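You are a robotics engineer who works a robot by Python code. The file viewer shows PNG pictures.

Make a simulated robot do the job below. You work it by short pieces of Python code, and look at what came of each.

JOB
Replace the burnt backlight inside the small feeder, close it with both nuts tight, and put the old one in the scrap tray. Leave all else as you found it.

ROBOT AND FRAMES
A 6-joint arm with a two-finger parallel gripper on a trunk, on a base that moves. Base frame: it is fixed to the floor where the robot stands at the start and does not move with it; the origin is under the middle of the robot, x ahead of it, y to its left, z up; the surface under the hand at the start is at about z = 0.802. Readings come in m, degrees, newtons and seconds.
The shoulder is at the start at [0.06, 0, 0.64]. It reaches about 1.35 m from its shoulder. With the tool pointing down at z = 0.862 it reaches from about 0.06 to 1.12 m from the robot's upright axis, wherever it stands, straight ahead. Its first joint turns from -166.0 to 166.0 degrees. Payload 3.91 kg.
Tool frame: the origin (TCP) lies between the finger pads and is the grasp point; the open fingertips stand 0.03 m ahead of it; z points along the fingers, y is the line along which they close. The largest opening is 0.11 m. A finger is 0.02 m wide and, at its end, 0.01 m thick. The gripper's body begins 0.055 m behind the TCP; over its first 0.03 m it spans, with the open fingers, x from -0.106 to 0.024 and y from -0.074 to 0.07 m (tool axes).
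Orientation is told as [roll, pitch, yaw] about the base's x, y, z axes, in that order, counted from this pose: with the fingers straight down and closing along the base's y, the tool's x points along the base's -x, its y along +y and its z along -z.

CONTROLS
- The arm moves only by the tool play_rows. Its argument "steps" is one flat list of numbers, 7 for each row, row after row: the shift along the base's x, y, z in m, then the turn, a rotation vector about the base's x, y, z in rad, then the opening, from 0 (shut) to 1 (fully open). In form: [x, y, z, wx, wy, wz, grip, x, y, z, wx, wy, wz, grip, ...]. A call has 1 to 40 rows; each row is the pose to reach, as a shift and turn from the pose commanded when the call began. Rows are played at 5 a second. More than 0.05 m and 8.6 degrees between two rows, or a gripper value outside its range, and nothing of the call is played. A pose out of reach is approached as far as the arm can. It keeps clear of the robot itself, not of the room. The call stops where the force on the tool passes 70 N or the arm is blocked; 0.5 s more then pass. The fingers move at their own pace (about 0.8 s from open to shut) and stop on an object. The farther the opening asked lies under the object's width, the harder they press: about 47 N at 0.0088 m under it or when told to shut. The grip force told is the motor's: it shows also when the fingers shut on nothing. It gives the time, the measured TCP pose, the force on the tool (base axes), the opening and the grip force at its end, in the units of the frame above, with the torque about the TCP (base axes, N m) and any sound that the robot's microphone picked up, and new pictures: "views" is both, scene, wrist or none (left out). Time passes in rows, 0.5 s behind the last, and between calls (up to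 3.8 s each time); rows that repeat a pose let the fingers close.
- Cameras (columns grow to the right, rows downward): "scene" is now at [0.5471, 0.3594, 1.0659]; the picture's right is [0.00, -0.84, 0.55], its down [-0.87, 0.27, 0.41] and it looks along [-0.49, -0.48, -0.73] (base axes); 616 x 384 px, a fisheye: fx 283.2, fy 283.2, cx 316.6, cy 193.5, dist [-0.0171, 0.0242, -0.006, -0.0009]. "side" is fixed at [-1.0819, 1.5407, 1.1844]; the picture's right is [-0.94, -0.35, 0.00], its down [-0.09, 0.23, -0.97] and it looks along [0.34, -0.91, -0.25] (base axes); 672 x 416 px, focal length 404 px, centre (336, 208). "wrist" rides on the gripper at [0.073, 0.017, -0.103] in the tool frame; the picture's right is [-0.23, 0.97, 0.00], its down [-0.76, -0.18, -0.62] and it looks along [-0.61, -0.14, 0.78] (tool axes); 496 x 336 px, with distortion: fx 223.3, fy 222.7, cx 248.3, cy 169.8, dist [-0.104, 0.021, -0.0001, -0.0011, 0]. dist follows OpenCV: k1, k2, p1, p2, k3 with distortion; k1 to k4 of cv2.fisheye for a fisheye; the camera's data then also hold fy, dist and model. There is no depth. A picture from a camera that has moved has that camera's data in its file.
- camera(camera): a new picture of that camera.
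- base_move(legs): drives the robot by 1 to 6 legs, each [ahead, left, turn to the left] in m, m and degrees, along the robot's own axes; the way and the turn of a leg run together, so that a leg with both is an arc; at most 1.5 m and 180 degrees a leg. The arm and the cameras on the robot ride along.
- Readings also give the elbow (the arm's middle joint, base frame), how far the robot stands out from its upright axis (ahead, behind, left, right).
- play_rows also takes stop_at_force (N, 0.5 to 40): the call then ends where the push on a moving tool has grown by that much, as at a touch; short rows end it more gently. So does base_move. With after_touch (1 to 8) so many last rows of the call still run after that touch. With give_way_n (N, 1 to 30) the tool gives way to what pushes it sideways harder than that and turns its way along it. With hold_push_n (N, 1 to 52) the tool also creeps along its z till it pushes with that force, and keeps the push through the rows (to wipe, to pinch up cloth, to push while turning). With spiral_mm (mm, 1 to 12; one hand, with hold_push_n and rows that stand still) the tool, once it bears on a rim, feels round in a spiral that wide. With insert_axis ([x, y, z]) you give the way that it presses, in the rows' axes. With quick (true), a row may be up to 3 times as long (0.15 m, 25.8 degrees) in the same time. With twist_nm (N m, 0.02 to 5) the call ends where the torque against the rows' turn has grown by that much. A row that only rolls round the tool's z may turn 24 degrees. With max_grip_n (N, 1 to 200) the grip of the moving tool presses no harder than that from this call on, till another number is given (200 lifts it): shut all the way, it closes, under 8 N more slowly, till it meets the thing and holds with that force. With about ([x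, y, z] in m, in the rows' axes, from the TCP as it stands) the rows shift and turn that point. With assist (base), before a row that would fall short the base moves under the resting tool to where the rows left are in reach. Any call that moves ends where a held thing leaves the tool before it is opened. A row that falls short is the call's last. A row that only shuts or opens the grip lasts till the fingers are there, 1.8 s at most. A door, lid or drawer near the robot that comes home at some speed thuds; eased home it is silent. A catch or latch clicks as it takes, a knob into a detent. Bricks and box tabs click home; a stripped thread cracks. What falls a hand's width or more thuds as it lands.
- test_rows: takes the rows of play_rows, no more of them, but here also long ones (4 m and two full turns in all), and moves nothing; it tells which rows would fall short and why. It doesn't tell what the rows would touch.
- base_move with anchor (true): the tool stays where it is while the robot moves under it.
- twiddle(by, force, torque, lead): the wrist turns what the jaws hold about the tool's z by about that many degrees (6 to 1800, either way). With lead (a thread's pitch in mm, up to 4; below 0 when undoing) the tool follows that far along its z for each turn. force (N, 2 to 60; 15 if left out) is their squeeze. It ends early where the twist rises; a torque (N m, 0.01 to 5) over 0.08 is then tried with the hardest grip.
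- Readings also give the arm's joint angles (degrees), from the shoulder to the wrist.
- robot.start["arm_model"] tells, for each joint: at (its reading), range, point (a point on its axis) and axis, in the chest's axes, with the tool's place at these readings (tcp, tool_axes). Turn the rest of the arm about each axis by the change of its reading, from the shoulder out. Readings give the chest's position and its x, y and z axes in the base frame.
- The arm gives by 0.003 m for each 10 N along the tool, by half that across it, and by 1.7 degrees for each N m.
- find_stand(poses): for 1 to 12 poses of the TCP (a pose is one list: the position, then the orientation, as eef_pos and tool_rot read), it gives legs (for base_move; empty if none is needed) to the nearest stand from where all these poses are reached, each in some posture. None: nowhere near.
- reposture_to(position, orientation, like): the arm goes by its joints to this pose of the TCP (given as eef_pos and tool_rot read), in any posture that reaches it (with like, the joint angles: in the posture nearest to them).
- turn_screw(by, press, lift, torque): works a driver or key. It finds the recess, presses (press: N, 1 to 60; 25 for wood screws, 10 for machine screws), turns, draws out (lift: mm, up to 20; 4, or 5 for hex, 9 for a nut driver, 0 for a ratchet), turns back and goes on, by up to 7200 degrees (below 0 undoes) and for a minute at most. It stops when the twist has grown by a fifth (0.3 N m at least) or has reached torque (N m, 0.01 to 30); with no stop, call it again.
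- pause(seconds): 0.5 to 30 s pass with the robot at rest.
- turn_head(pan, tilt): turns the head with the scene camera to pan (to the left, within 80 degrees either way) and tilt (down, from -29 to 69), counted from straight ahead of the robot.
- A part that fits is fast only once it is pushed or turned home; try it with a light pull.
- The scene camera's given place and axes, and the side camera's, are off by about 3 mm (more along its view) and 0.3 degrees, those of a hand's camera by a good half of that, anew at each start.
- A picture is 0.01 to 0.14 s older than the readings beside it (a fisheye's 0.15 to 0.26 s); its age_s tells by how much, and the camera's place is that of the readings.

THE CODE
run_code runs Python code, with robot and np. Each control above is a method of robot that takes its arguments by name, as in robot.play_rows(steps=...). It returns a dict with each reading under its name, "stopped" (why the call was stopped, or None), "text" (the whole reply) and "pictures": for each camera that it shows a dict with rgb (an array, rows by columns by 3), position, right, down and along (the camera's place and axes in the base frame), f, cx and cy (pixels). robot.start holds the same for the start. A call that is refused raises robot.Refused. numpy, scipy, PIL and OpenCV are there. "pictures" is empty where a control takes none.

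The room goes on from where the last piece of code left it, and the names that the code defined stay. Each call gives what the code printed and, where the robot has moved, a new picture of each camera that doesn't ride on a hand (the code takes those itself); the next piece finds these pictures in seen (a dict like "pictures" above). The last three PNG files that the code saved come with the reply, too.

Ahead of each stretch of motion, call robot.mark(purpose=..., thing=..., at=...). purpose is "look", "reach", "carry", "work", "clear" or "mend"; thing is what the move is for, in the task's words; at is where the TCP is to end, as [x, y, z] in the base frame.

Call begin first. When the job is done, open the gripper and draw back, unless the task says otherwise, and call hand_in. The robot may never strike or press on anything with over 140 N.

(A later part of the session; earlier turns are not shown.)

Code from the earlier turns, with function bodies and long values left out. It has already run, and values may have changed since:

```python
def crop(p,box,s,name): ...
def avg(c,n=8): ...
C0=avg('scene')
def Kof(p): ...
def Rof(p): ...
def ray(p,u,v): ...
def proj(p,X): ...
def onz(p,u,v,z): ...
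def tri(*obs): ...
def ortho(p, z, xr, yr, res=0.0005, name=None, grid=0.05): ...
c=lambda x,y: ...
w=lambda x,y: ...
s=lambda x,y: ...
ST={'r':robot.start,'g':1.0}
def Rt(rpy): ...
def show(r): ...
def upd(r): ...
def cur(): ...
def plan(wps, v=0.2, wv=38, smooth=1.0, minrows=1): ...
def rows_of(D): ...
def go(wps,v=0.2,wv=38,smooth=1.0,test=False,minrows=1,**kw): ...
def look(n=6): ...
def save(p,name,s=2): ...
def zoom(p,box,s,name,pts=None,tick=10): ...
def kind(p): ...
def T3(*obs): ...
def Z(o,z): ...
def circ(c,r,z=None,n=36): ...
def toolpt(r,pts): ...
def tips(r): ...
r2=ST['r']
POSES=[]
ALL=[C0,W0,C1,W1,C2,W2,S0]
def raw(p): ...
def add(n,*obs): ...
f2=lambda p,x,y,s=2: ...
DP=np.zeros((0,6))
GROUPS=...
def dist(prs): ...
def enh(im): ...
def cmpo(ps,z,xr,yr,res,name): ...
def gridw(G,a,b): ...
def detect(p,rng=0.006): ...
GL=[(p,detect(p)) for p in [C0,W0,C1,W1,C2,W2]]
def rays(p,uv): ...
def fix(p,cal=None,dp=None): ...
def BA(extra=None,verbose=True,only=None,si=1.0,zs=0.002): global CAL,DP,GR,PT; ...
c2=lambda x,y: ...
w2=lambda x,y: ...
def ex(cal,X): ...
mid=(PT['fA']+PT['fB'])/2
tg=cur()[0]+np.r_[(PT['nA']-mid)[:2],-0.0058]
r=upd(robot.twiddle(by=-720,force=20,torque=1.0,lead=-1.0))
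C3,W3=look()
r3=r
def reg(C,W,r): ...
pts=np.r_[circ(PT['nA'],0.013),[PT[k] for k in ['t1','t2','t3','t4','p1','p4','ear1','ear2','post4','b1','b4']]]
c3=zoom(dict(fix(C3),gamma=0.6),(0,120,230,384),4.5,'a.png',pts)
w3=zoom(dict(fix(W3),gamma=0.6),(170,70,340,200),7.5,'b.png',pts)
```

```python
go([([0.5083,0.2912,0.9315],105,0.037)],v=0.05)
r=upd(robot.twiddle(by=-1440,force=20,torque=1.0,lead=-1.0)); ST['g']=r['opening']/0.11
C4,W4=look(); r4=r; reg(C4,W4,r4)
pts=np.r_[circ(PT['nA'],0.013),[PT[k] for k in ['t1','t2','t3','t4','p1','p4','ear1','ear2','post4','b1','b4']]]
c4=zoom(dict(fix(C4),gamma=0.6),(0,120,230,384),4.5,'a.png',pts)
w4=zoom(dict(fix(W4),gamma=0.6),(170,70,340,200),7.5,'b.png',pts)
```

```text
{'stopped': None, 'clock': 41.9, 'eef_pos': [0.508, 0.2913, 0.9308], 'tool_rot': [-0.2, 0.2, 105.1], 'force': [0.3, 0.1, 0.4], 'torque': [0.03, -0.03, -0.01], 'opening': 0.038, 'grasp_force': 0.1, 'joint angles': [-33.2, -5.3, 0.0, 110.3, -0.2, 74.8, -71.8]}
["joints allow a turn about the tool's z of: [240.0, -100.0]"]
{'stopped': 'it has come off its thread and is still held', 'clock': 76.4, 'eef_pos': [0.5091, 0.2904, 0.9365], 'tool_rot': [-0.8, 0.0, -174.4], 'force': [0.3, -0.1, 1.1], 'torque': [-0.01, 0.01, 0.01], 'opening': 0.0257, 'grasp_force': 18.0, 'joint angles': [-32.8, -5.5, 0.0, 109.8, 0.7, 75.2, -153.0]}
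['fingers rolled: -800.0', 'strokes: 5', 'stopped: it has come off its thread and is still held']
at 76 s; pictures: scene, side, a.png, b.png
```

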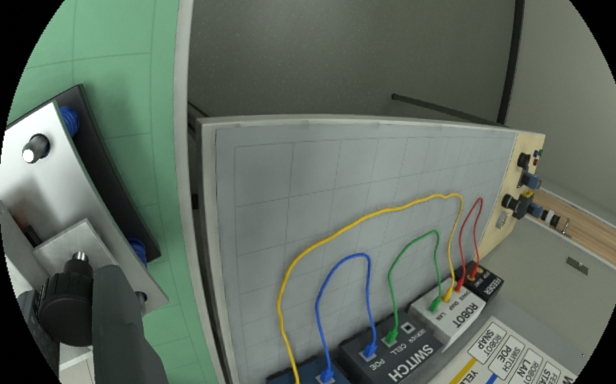

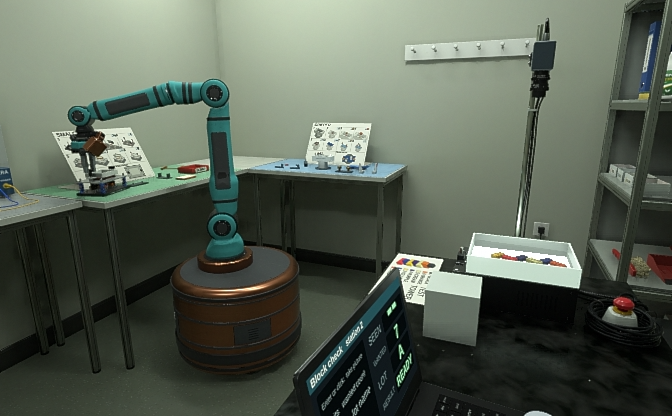

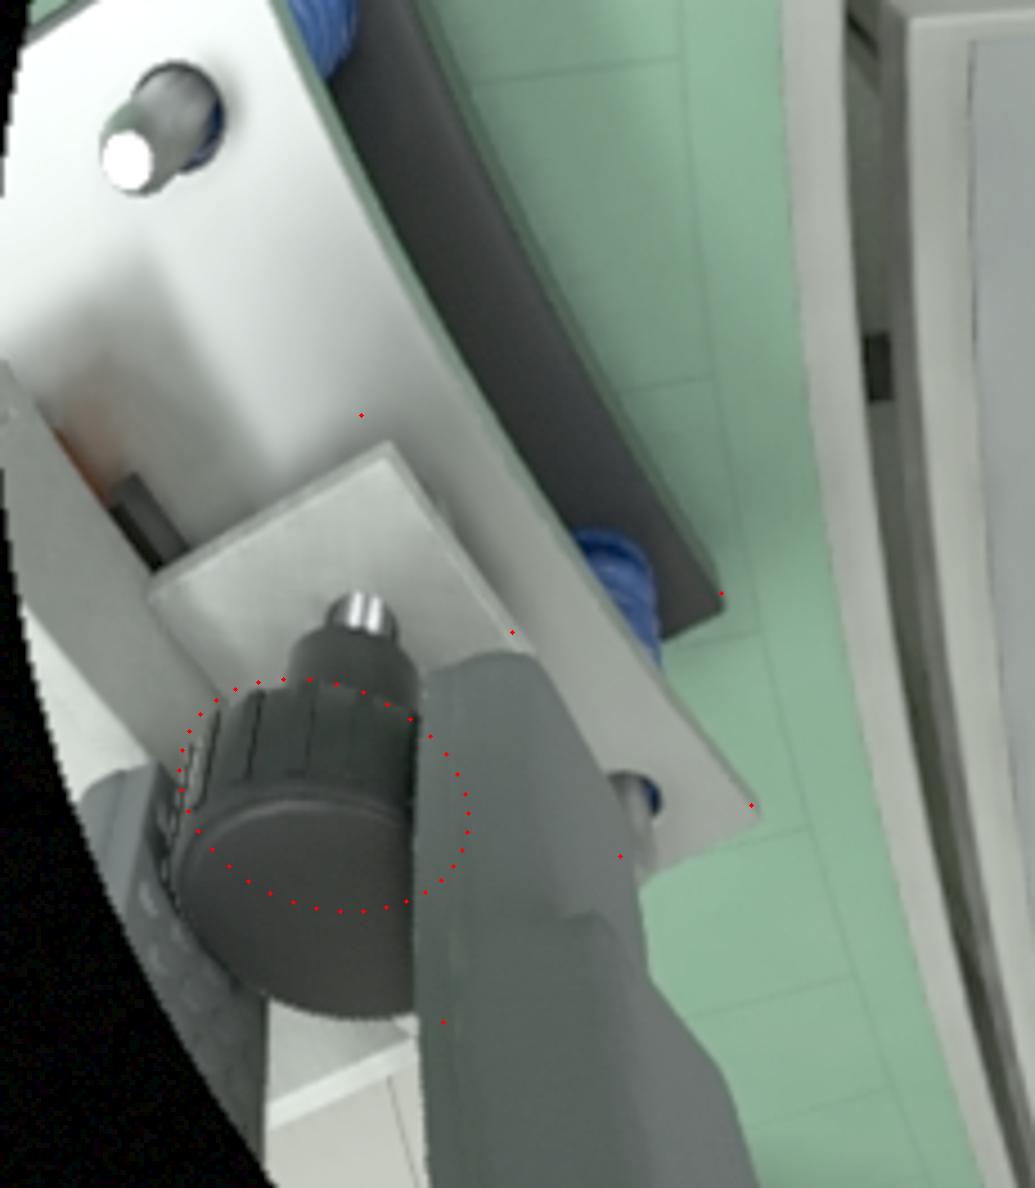

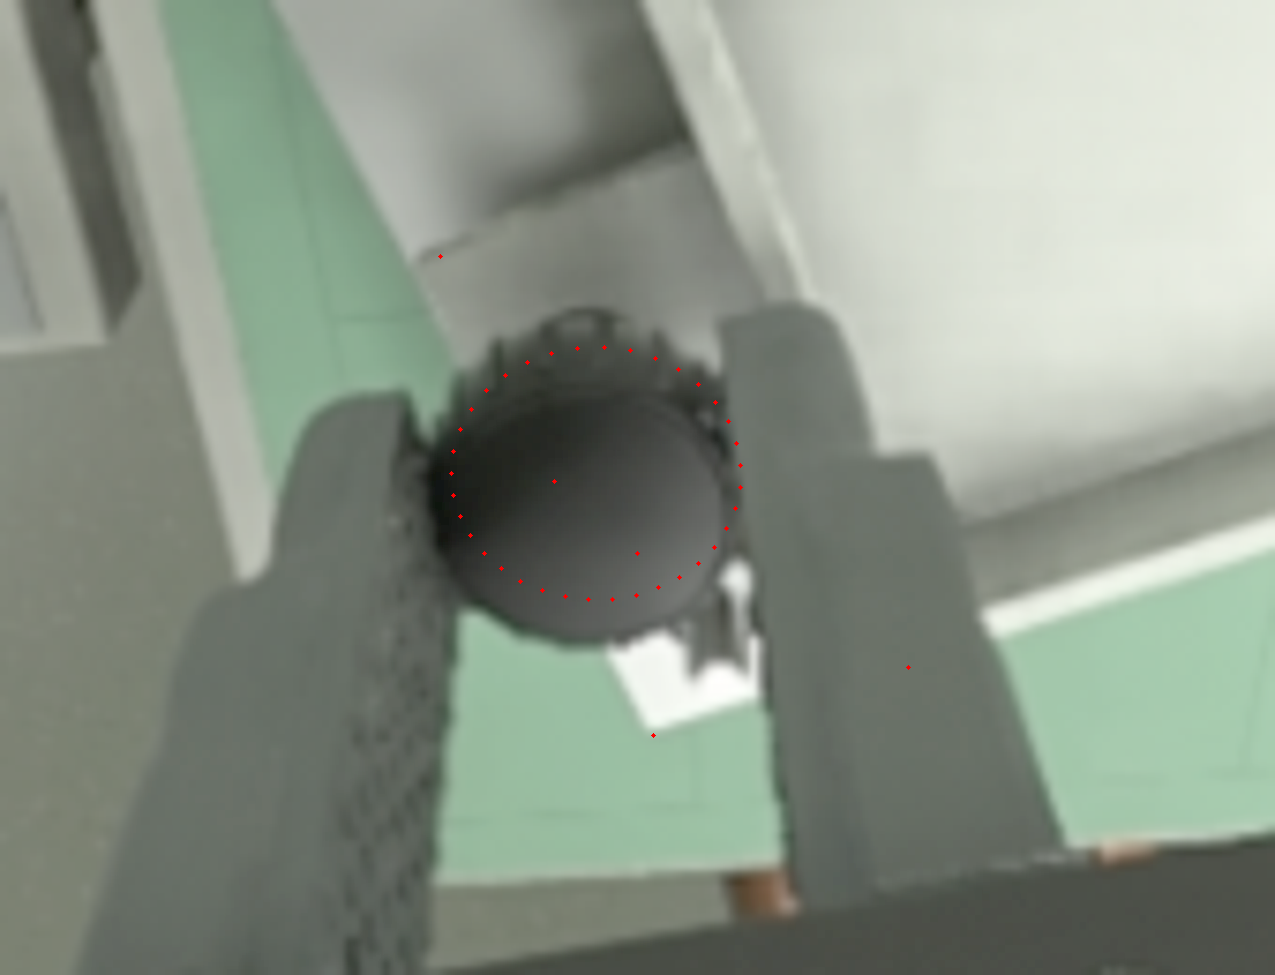

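```python
def cur():
    r=ST['r']; e=np.array(r['tool_rot'],float); j=r['joint angles']; y=-j[0]-j[6]
    e[2]+=360*round((y-e[2])/360); return np.array(r['eef_pos'],float),e
print('nut top',T3(c4(328,907),w4(586,521)))
cz=lambda x,y:(C0,380+x/13-.5,25+y/13-.5)
print('pins',T3(cz(574,610),w(135,455)),Z(cz(255,597),0.808),Z(cz(574,610),0.808))
HOLD=0.019
ST['g']=HOLD/0.11
p,e=cur(); print(p,e)
robot.mark(purpose='carry',thing='left nut to the pin plate',at=[0.528,-0.002,0.86])
go([([p[0],p[1],0.95],e,HOLD,0.04),([p[0],p[1],0.98],182,HOLD,0.12),([0.526,0.04,0.98],163,HOLD),([0.528,-0.002,0.95],160,HOLD),([0.528,-0.002,0.895],160,HOLD,0.12)],max_grip_n=30)
C5,W5=look(); r5=ST['r']; reg(C5,W5,r5); save(C5,'a.png'); save(W5,'b.png',2.5)
```

```text
nut top (array([0.5097, 0.2914, 0.9193]), [0.0001, 0.0001])
pins (array([0.5273, 0.0004, 0.8118]), [0.0005, 0.0005]) [0.5266 0.0525 0.808 ] [ 0.5269 -0.0058  0.808 ]
[0.5091 0.2904 0.9365] [ -0.8   0.  185.6]
{'stopped': None, 'clock': 80.4, 'eef_pos': [0.5278, -0.0011, 0.8958], 'tool_rot': [0.1, -0.1, 160.3], 'force': [0.3, -0.1, -0.5], 'torque': [0.03, -0.01, -0.02], 'opening': 0.0256, 'grasp_force': 27.0, 'joint angles': [0.3, -11.1, 0.0, 119.4, 0.0, 71.7, -160.6]}
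["joints allow a turn about the tool's z of: [330.0, -10.0]"]
at 80 s; pictures: scene, side, a.png, b.png
```

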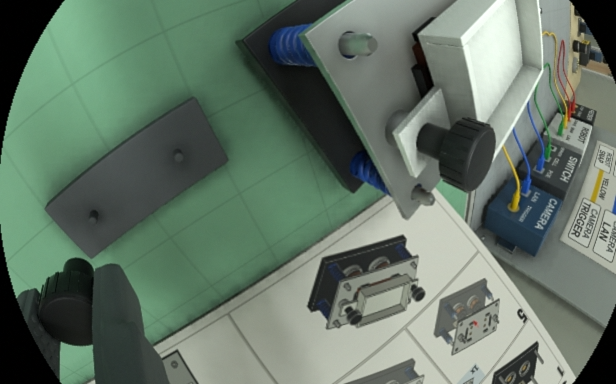

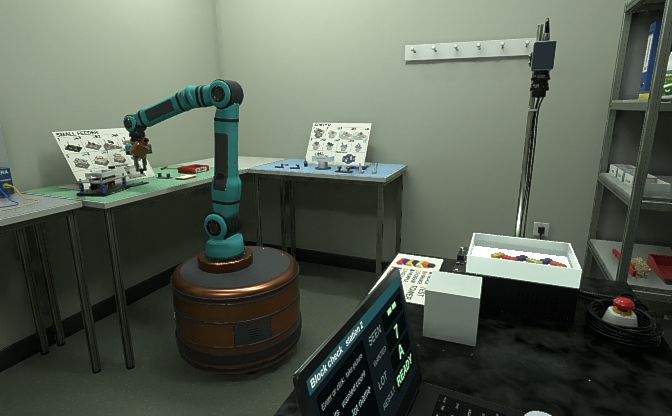

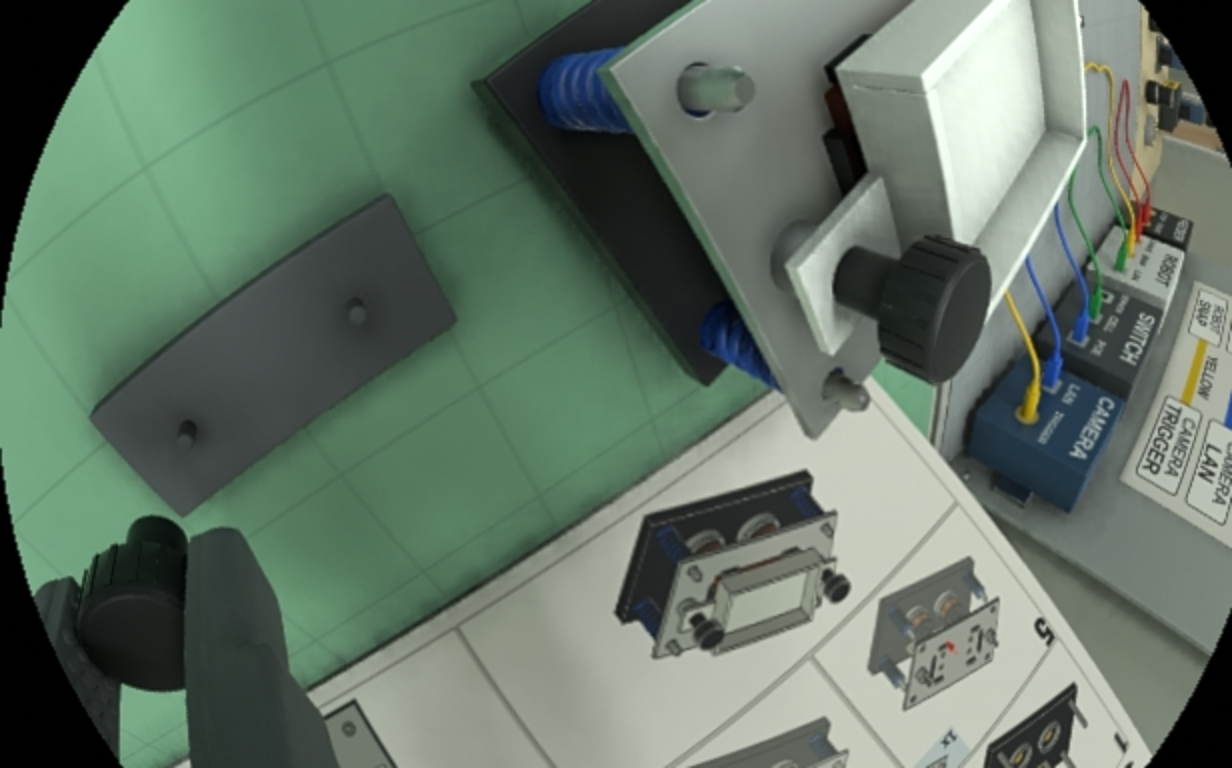

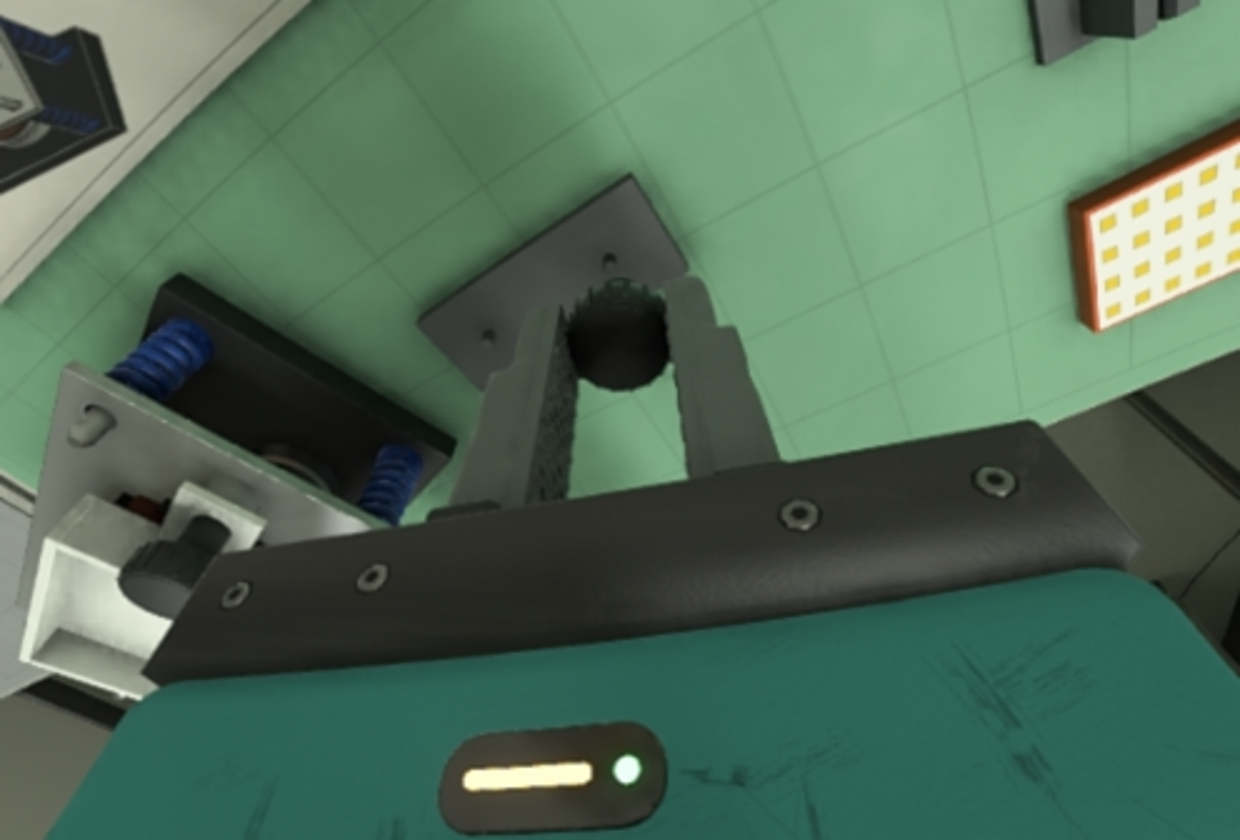

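```python
c5=zoom(dict(C5,gamma=0.55),(20,85,240,355),4.5,'a.png')
w5=zoom(dict(W5,gamma=0.55),(160,60,300,170),9,'b.png')
c5b=zoom(dict(C5,gamma=0.7),(225,0,555,230),4,'c.png')
```

```text
at 80 s; pictures: a.png, b.png, c.png
```

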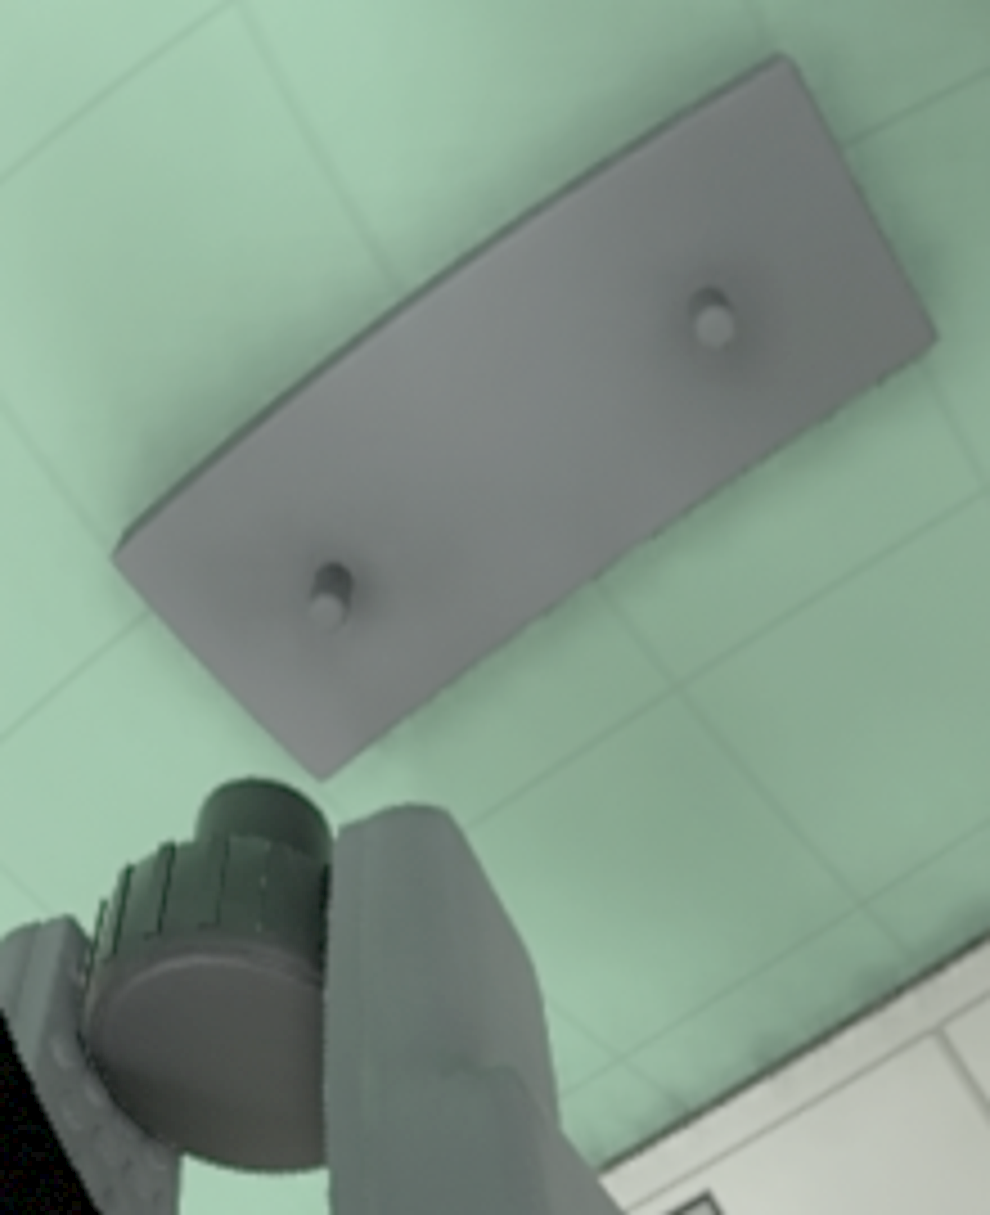

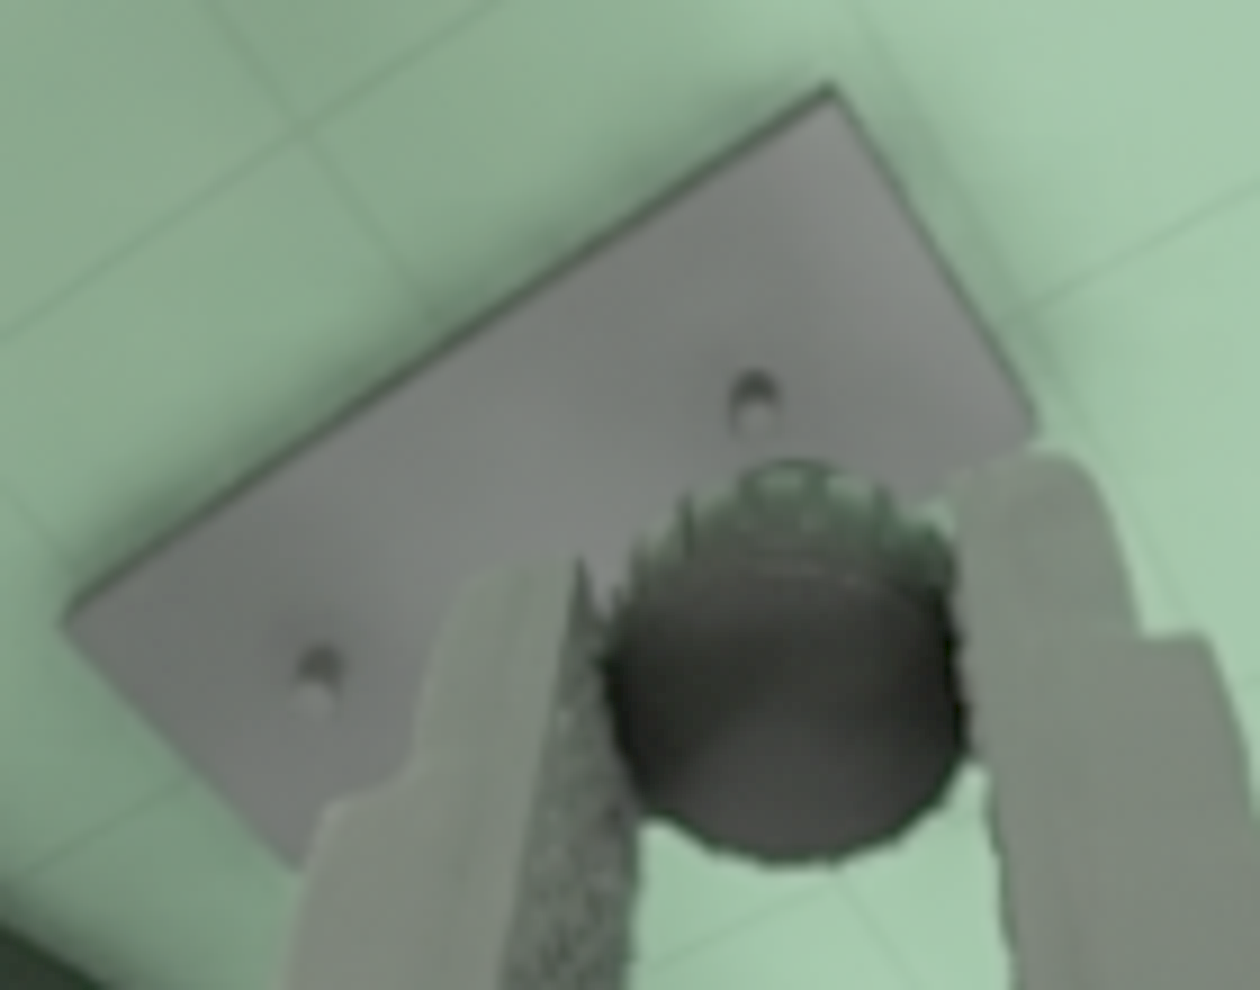

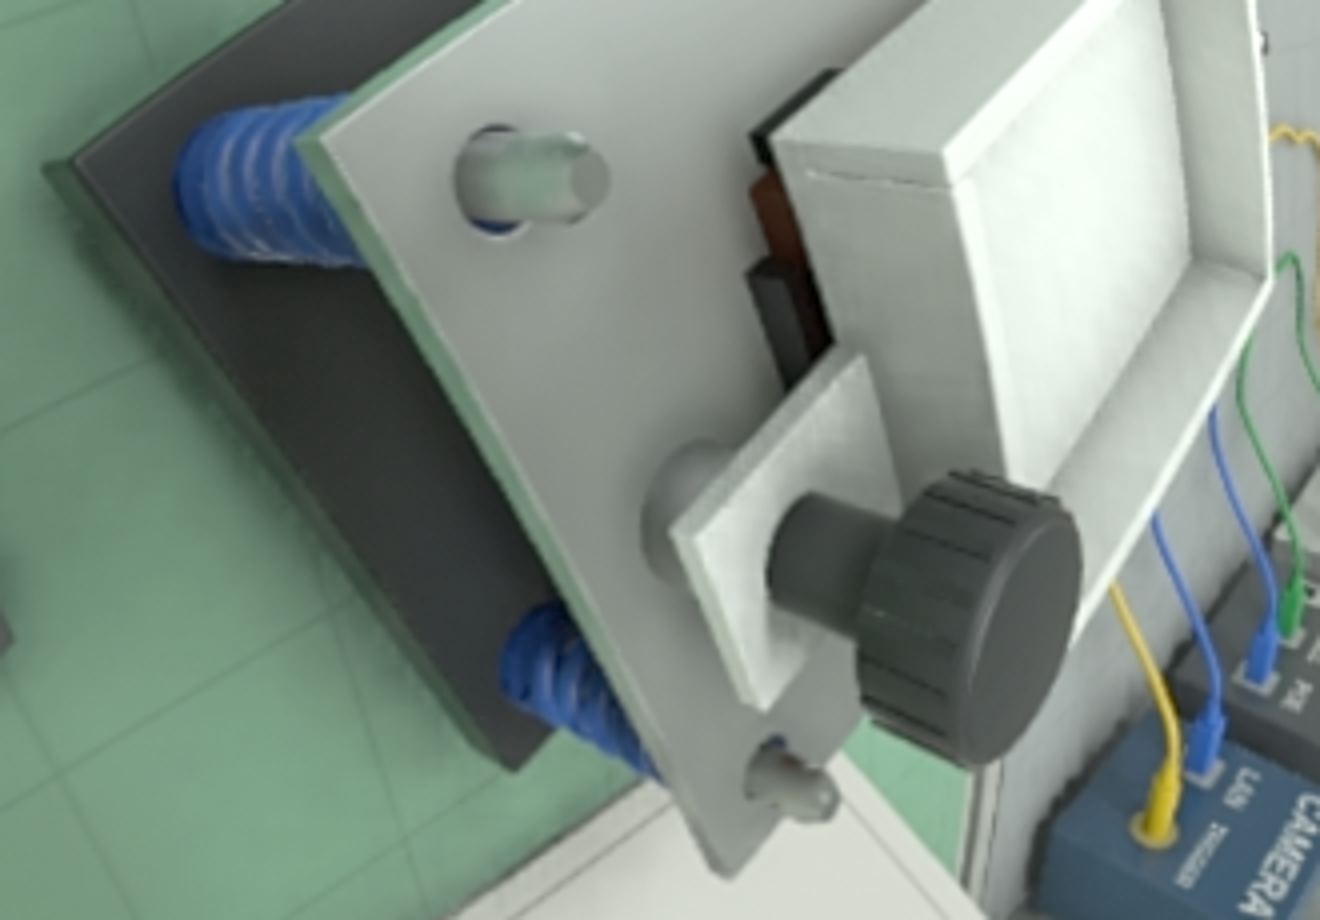

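```python
add('pp1',c5(110,556),w5(1041,428)); add('pp2',c5(321,783),w5(832,94)); add('pp3',c5(940,337),w5(60,626))
add('pin1',c5(328,611),w5(754,417)); add('pin2',c5(714,327),w5(313,698))
add('nB',c5b(1027,632))
add('held5',c5(243,1058),w5(787,718))
add('b2',c5b(77,160),f2(W5,456,449,2.5)); add('b3',c5b(515,772),f2(W5,163,287,2.5))
GROUPS[-1]+=['pp3']; GROUPS.append(['pin1','pin2']); GROUPS[3]+=['b2','b3']
GL+=[(p,detect(p)) for p in [C4,W4,C5,W5]]
BA(ex,zs=0.001,only=['nA','nB','pp1','pp2','pp3','pin1','pin2','held5','b1','b2','b3','b4','t1','t2','t3','t4','fA','fB'])
print(PT['held5']-cur()[0]-DP[5,:3])
h=PT['held5']
pts=np.r_[circ(h,0.013),circ(h,0.0072,h[2]-0.031),circ(PT['pin1'],.002,n=8),circ(PT['pin2'],.002,n=8)]
zoom(dict(fix(C5),gamma=0.55),(20,185,140,355),7,'a.png',pts)
zoom(dict(fix(W5),gamma=0.55),(160,60,300,170),9,'b.png',pts);
h=PT['nB'];pts=np.r_[circ(h,0.013),circ(h,0.0072,h[2]-0.031),circ(h,0.014,h[2]-0.014)]
zoom(dict(fix(C5),gamma=0.7),(380,80,520,220),8,'c.png',pts);
```

```text
cost 333.1639598256911 444 grid [ 0.426   0.2881 -0.0403  0.0515  0.051   0.8009] 0.0007779120922891912 [0.12, 0.23, 0.16, 0.63, 0.15, 0.31, 0.04, 0.06, 0.12, 0.13]
[[-0.06 -3.66 -1.83  0.16 -0.07 -0.27  0.21 -1.37  0.07 -0.3   0.05]
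 [-1.48  1.7  -2.24  0.36  0.16 -0.11  1.27 -2.13  0.49  0.03 -0.08]
 [-0.   -0.    0.   -0.   -0.   -0.    0.   -0.   -0.    0.   -0.  ]]
[[ 0.05 -0.23  0.55  0.02 -0.03  0.01]
 [ 0.31  0.15 -1.49 -0.07 -0.18  0.02]
 [-0.63  0.04  2.49 -0.02 -0.04 -0.07]
 [-0.   -0.   -0.    0.   -0.   -0.  ]
 [-0.04 -0.06 -0.09 -0.03  0.06 -0.06]
 [ 0.22  0.03 -0.24  0.01  0.14 -0.05]]
nA [0.5081 0.2916 0.9093] [0.3 0.3 0.8] [0.6, 0.1, 1.0, 0.6, 0.2]
nB [0.5474 0.1495 0.9099] [0.5 0.5 0.8] [1.1, 2.2, 0.2]
t1 [0.4748 0.2621 0.8968] [0.3 0.3 0.8] [1.1, 1.4, 0.3, 0.4, 1.7]
t2 [0.5034 0.1549 0.8969] [0.4 0.7 0.8] [0.6, 0.3, 0.5]
t3 [0.5804 0.1757 0.8969] [0.4 0.7 0.9] [0.3, 0.1, 0.4]
t4 [0.5519 0.2831 0.8971] [0.3 0.3 0.8] [0.7, 0.4, 0.7, 1.3, 0.7]
b1 [0.4408 0.2943 0.8149] [0.5 0.5 1. ] [0.4, 1.8, 1.5, 0.3]
b4 [0.5653 0.3282 0.8149] [0.3 0.4 1.1] [0.7, 1.1, 0.4, 0.4]
pp1 [ 0.5072 -0.0183  0.807 ] [0.6 0.6 0.8] [0.5, 1.2, 0.3, 0.3]
pp2 [ 0.5465 -0.0182  0.8072] [0.6 0.6 0.8] [0.2, 0.8, 0.3, 0.1]
fA [0.4885 0.2755 0.9061] [0.4 0.3 0.8] [0.6, 1.5]
fB [0.5245 0.3047 0.9053] [0.3 0.3 0.8] [0.4, 1.5]
pp3 [0.5463 0.0815 0.8073] [0.5 0.5 0.9] [0.4, 1.1]
pin1 [0.5269 0.0036 0.8153] [0.6 0.6 0.9] [0.2, 0.2]
pin2 [0.5267 0.0595 0.8155] [0.5 0.5 0.9] [0.3, 0.5]
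held5 [ 0.528  -0.0014  0.8769] [0.6 0.6 0.8] [0.3, 0.8]
b2 [0.4913 0.1134 0.8147] [0.4 0.5 1.1] [0.3, 4.8]
b3 [0.6141 0.1456 0.8151] [0.6 0.8 1. ] [1.0, 0.8]
[ 0.     -0.0004 -0.0187]
at 80 s; pictures: a.png, b.png, c.png
```

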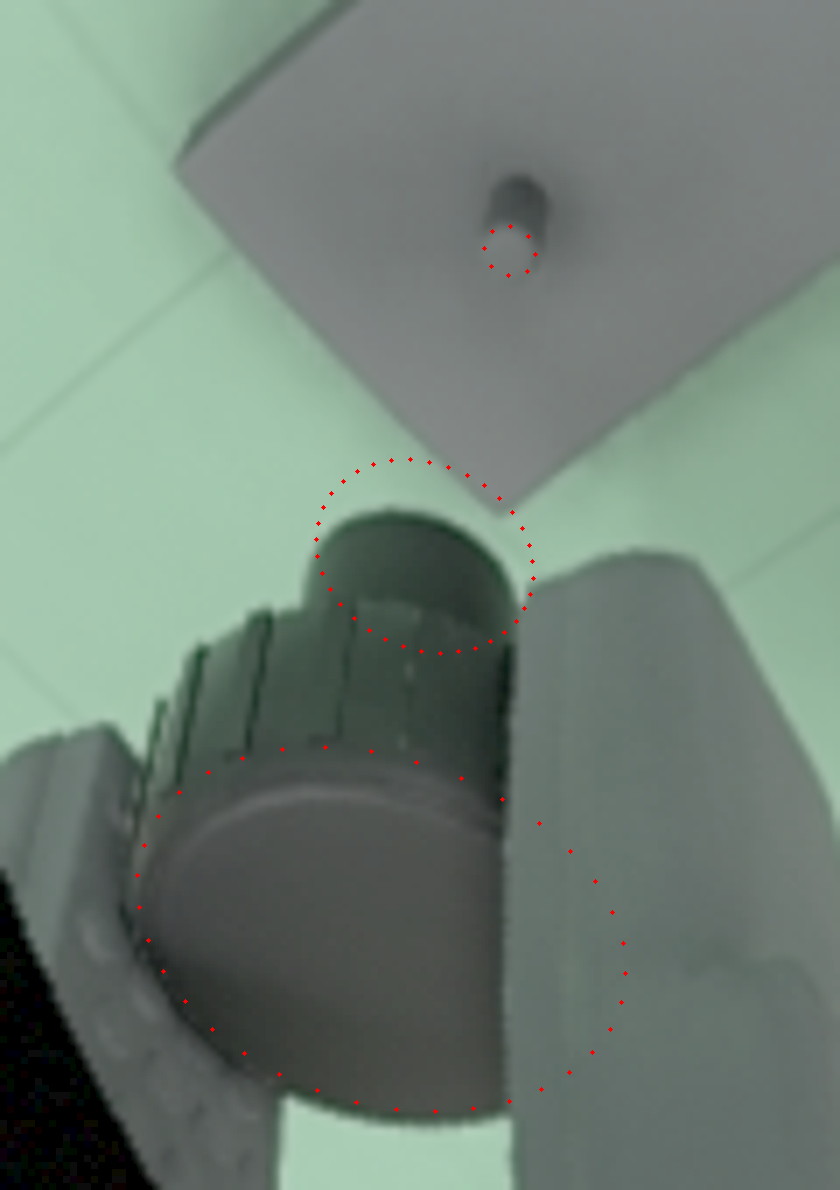

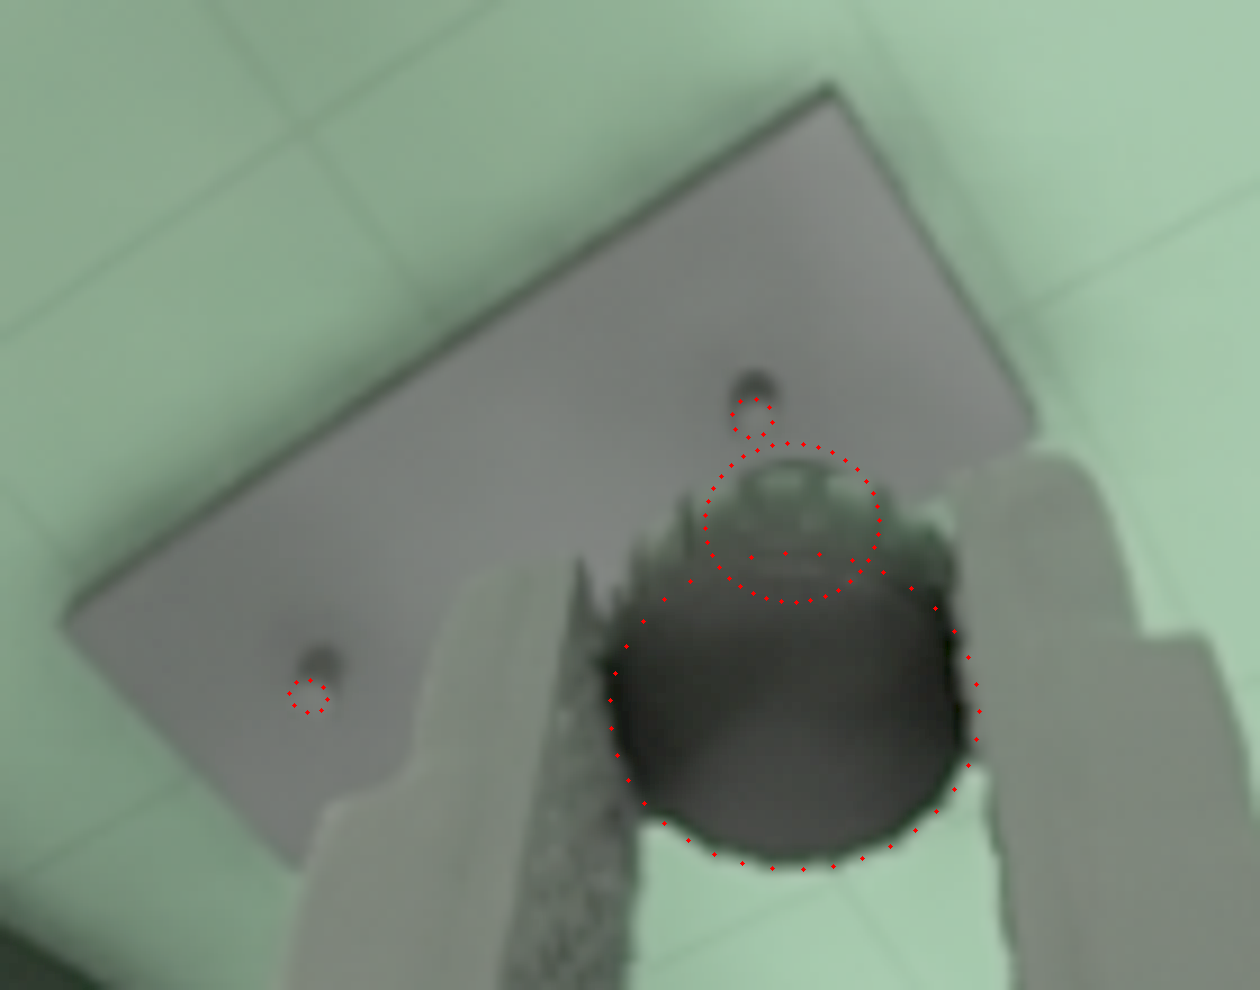

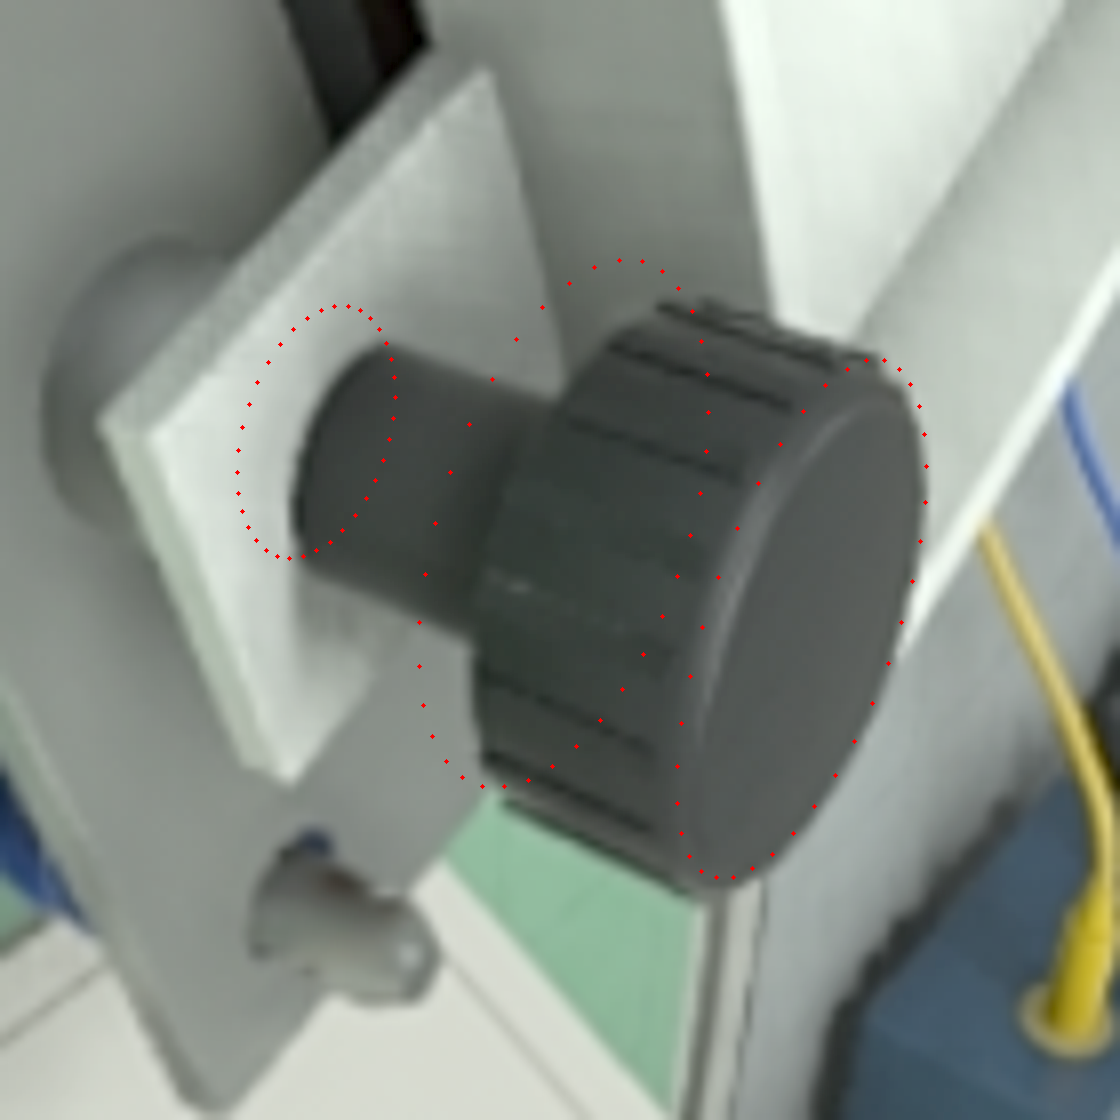

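```python
def meas():
    r=ST['r']; e=np.array(r['tool_rot'],float); j=r['joint angles']; y=-j[0]-j[6]
    e[2]+=360*round((y-e[2])/360); return np.array(r['eef_pos'],float),e
def cur():
    p,e=meas(); c=ST.get('cmd')
    if c is None: return p,e
    return 0.75*c[:3]+0.25*p,0.75*c[3:6]+0.25*e
def upd(r): ST['r']=r; ST['cmd']=None; show(r); return r
def go(wps,v=0.2,wv=38,smooth=1.0,test=False,minrows=1,**kw):
    D=plan(wps,v,wv,smooth,minrows); st=rows_of(D)
    if test: print(len(D),robot.test_rows(steps=st)['text']); return D
    r=robot.play_rows(steps=st,**kw); ST['g']=st[-1]; upd(r)
    if not r['stopped'] and not any(k in kw for k in ['hold_push_n','give_way_n']): ST['cmd']=D[-1].copy()
    return r
def grip(op,**kw):
    c=ST.get('cmd'); r=robot.play_rows(steps=[0,0,0,0,0,0,op/0.11],**kw); ST['g']=op/0.11; upd(r); ST['cmd']=c; return r
def snap(n=6):
    C,W=look(n); reg(C,W,ST['r']); return C,W
ST['cmd']=np.array([0.528,-0.002,0.895,0,0,160,HOLD])*0.5+0.5*np.r_[meas()[0],meas()[1],HOLD]
go([([0.5267,0.0039,0.8655],160,HOLD)],v=0.06)
C6,W6=snap()
h=meas()[0]+[0,-0.0004,-0.0187]
pts=np.r_[circ(h,0.0065,h[2]-0.0275,n=16),circ(PT['pin1'],.002,n=8),circ(PT['pin2'],.002,n=8),[PT[k] for k in ['pp1','pp2','pp3']]]
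zoom(dict(fix(C6),gamma=0.55),(10,115,260,355),5,'a.png',pts)
zoom(dict(fix(W6),gamma=0.55),(160,60,300,170),9,'b.png',pts);
```

```text
{'stopped': None, 'clock': 81.9, 'eef_pos': [0.5273, 0.0043, 0.8657], 'tool_rot': [-0.3, 0.4, 159.9], 'force': [0.1, -0.1, 2.0], 'torque': [-0.01, -0.01, -0.01], 'opening': 0.0256, 'grasp_force': 27.2, 'joint angles': [-0.4, -10.5, 0.0, 122.2, 0.3, 67.9, -159.6]}
["joints allow a turn about the tool's z of: [330.0, -10.0]"]
at 82 s; pictures: scene, side, a.png, b.png
```

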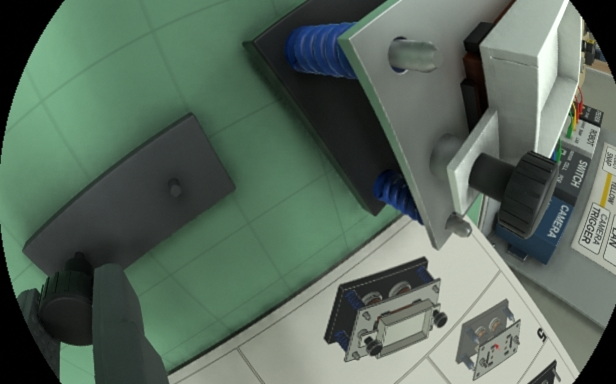

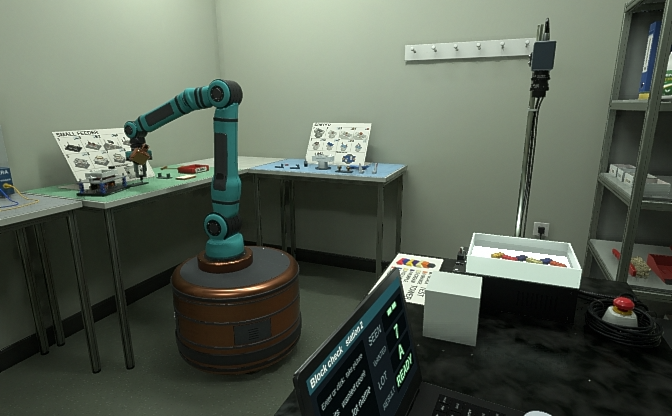

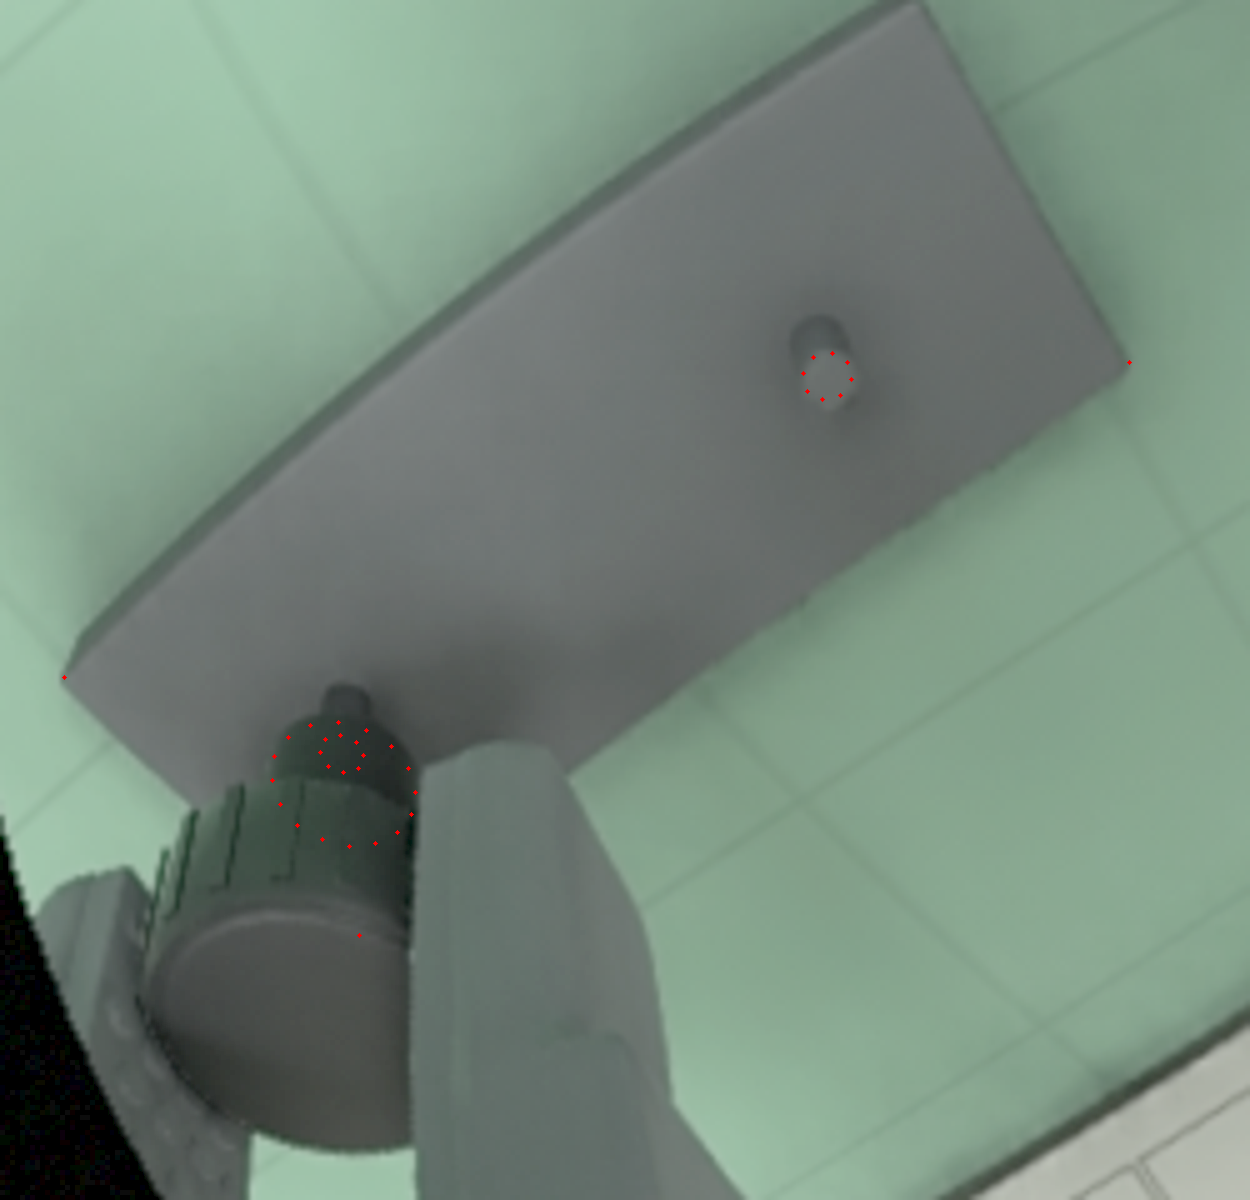

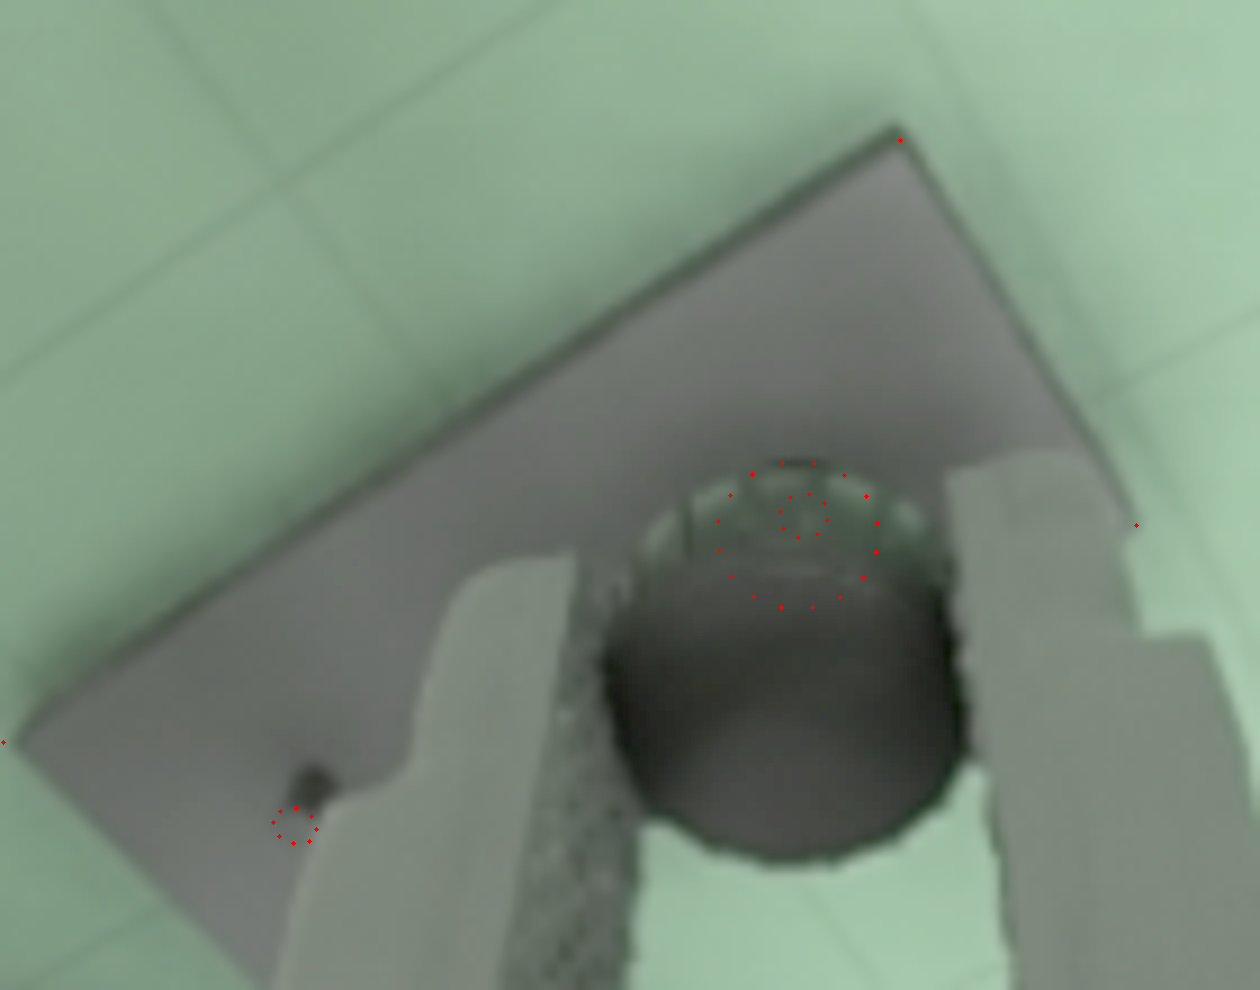

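```python
go([([0.5267,0.0039,0.851],160,HOLD)],v=0.012,stop_at_force=4)
C7,W7=snap()
zoom(dict(fix(C7),gamma=0.55),(10,115,260,355),4,'a.png',pts[16:]);
```

```text
{'stopped': "stopped in row 8: the force on the tool changed by as much as was asked; the commanded pose now lies on the row's line, as far along as the tool got", 'clock': 84.0, 'eef_pos': [0.5258, 0.0033, 0.8547], 'tool_rot': [-0.4, 0.1, 159.9], 'force': [1.5, -1.4, -0.4], 'torque': [-0.01, 0.01, 0.0], 'opening': 0.0256, 'grasp_force': 27.0, 'joint angles': [-0.4, -10.3, 0.0, 123.1, 0.2, 66.8, -159.5]}
["joints allow a turn about the tool's z of: [330.0, -10.0]", "stopped in row 8: the force on the tool changed by as much as was asked; the commanded pose now lies on the row's line, as far along as the tool got"]
at 84 s; pictures: scene, side, a.png
```

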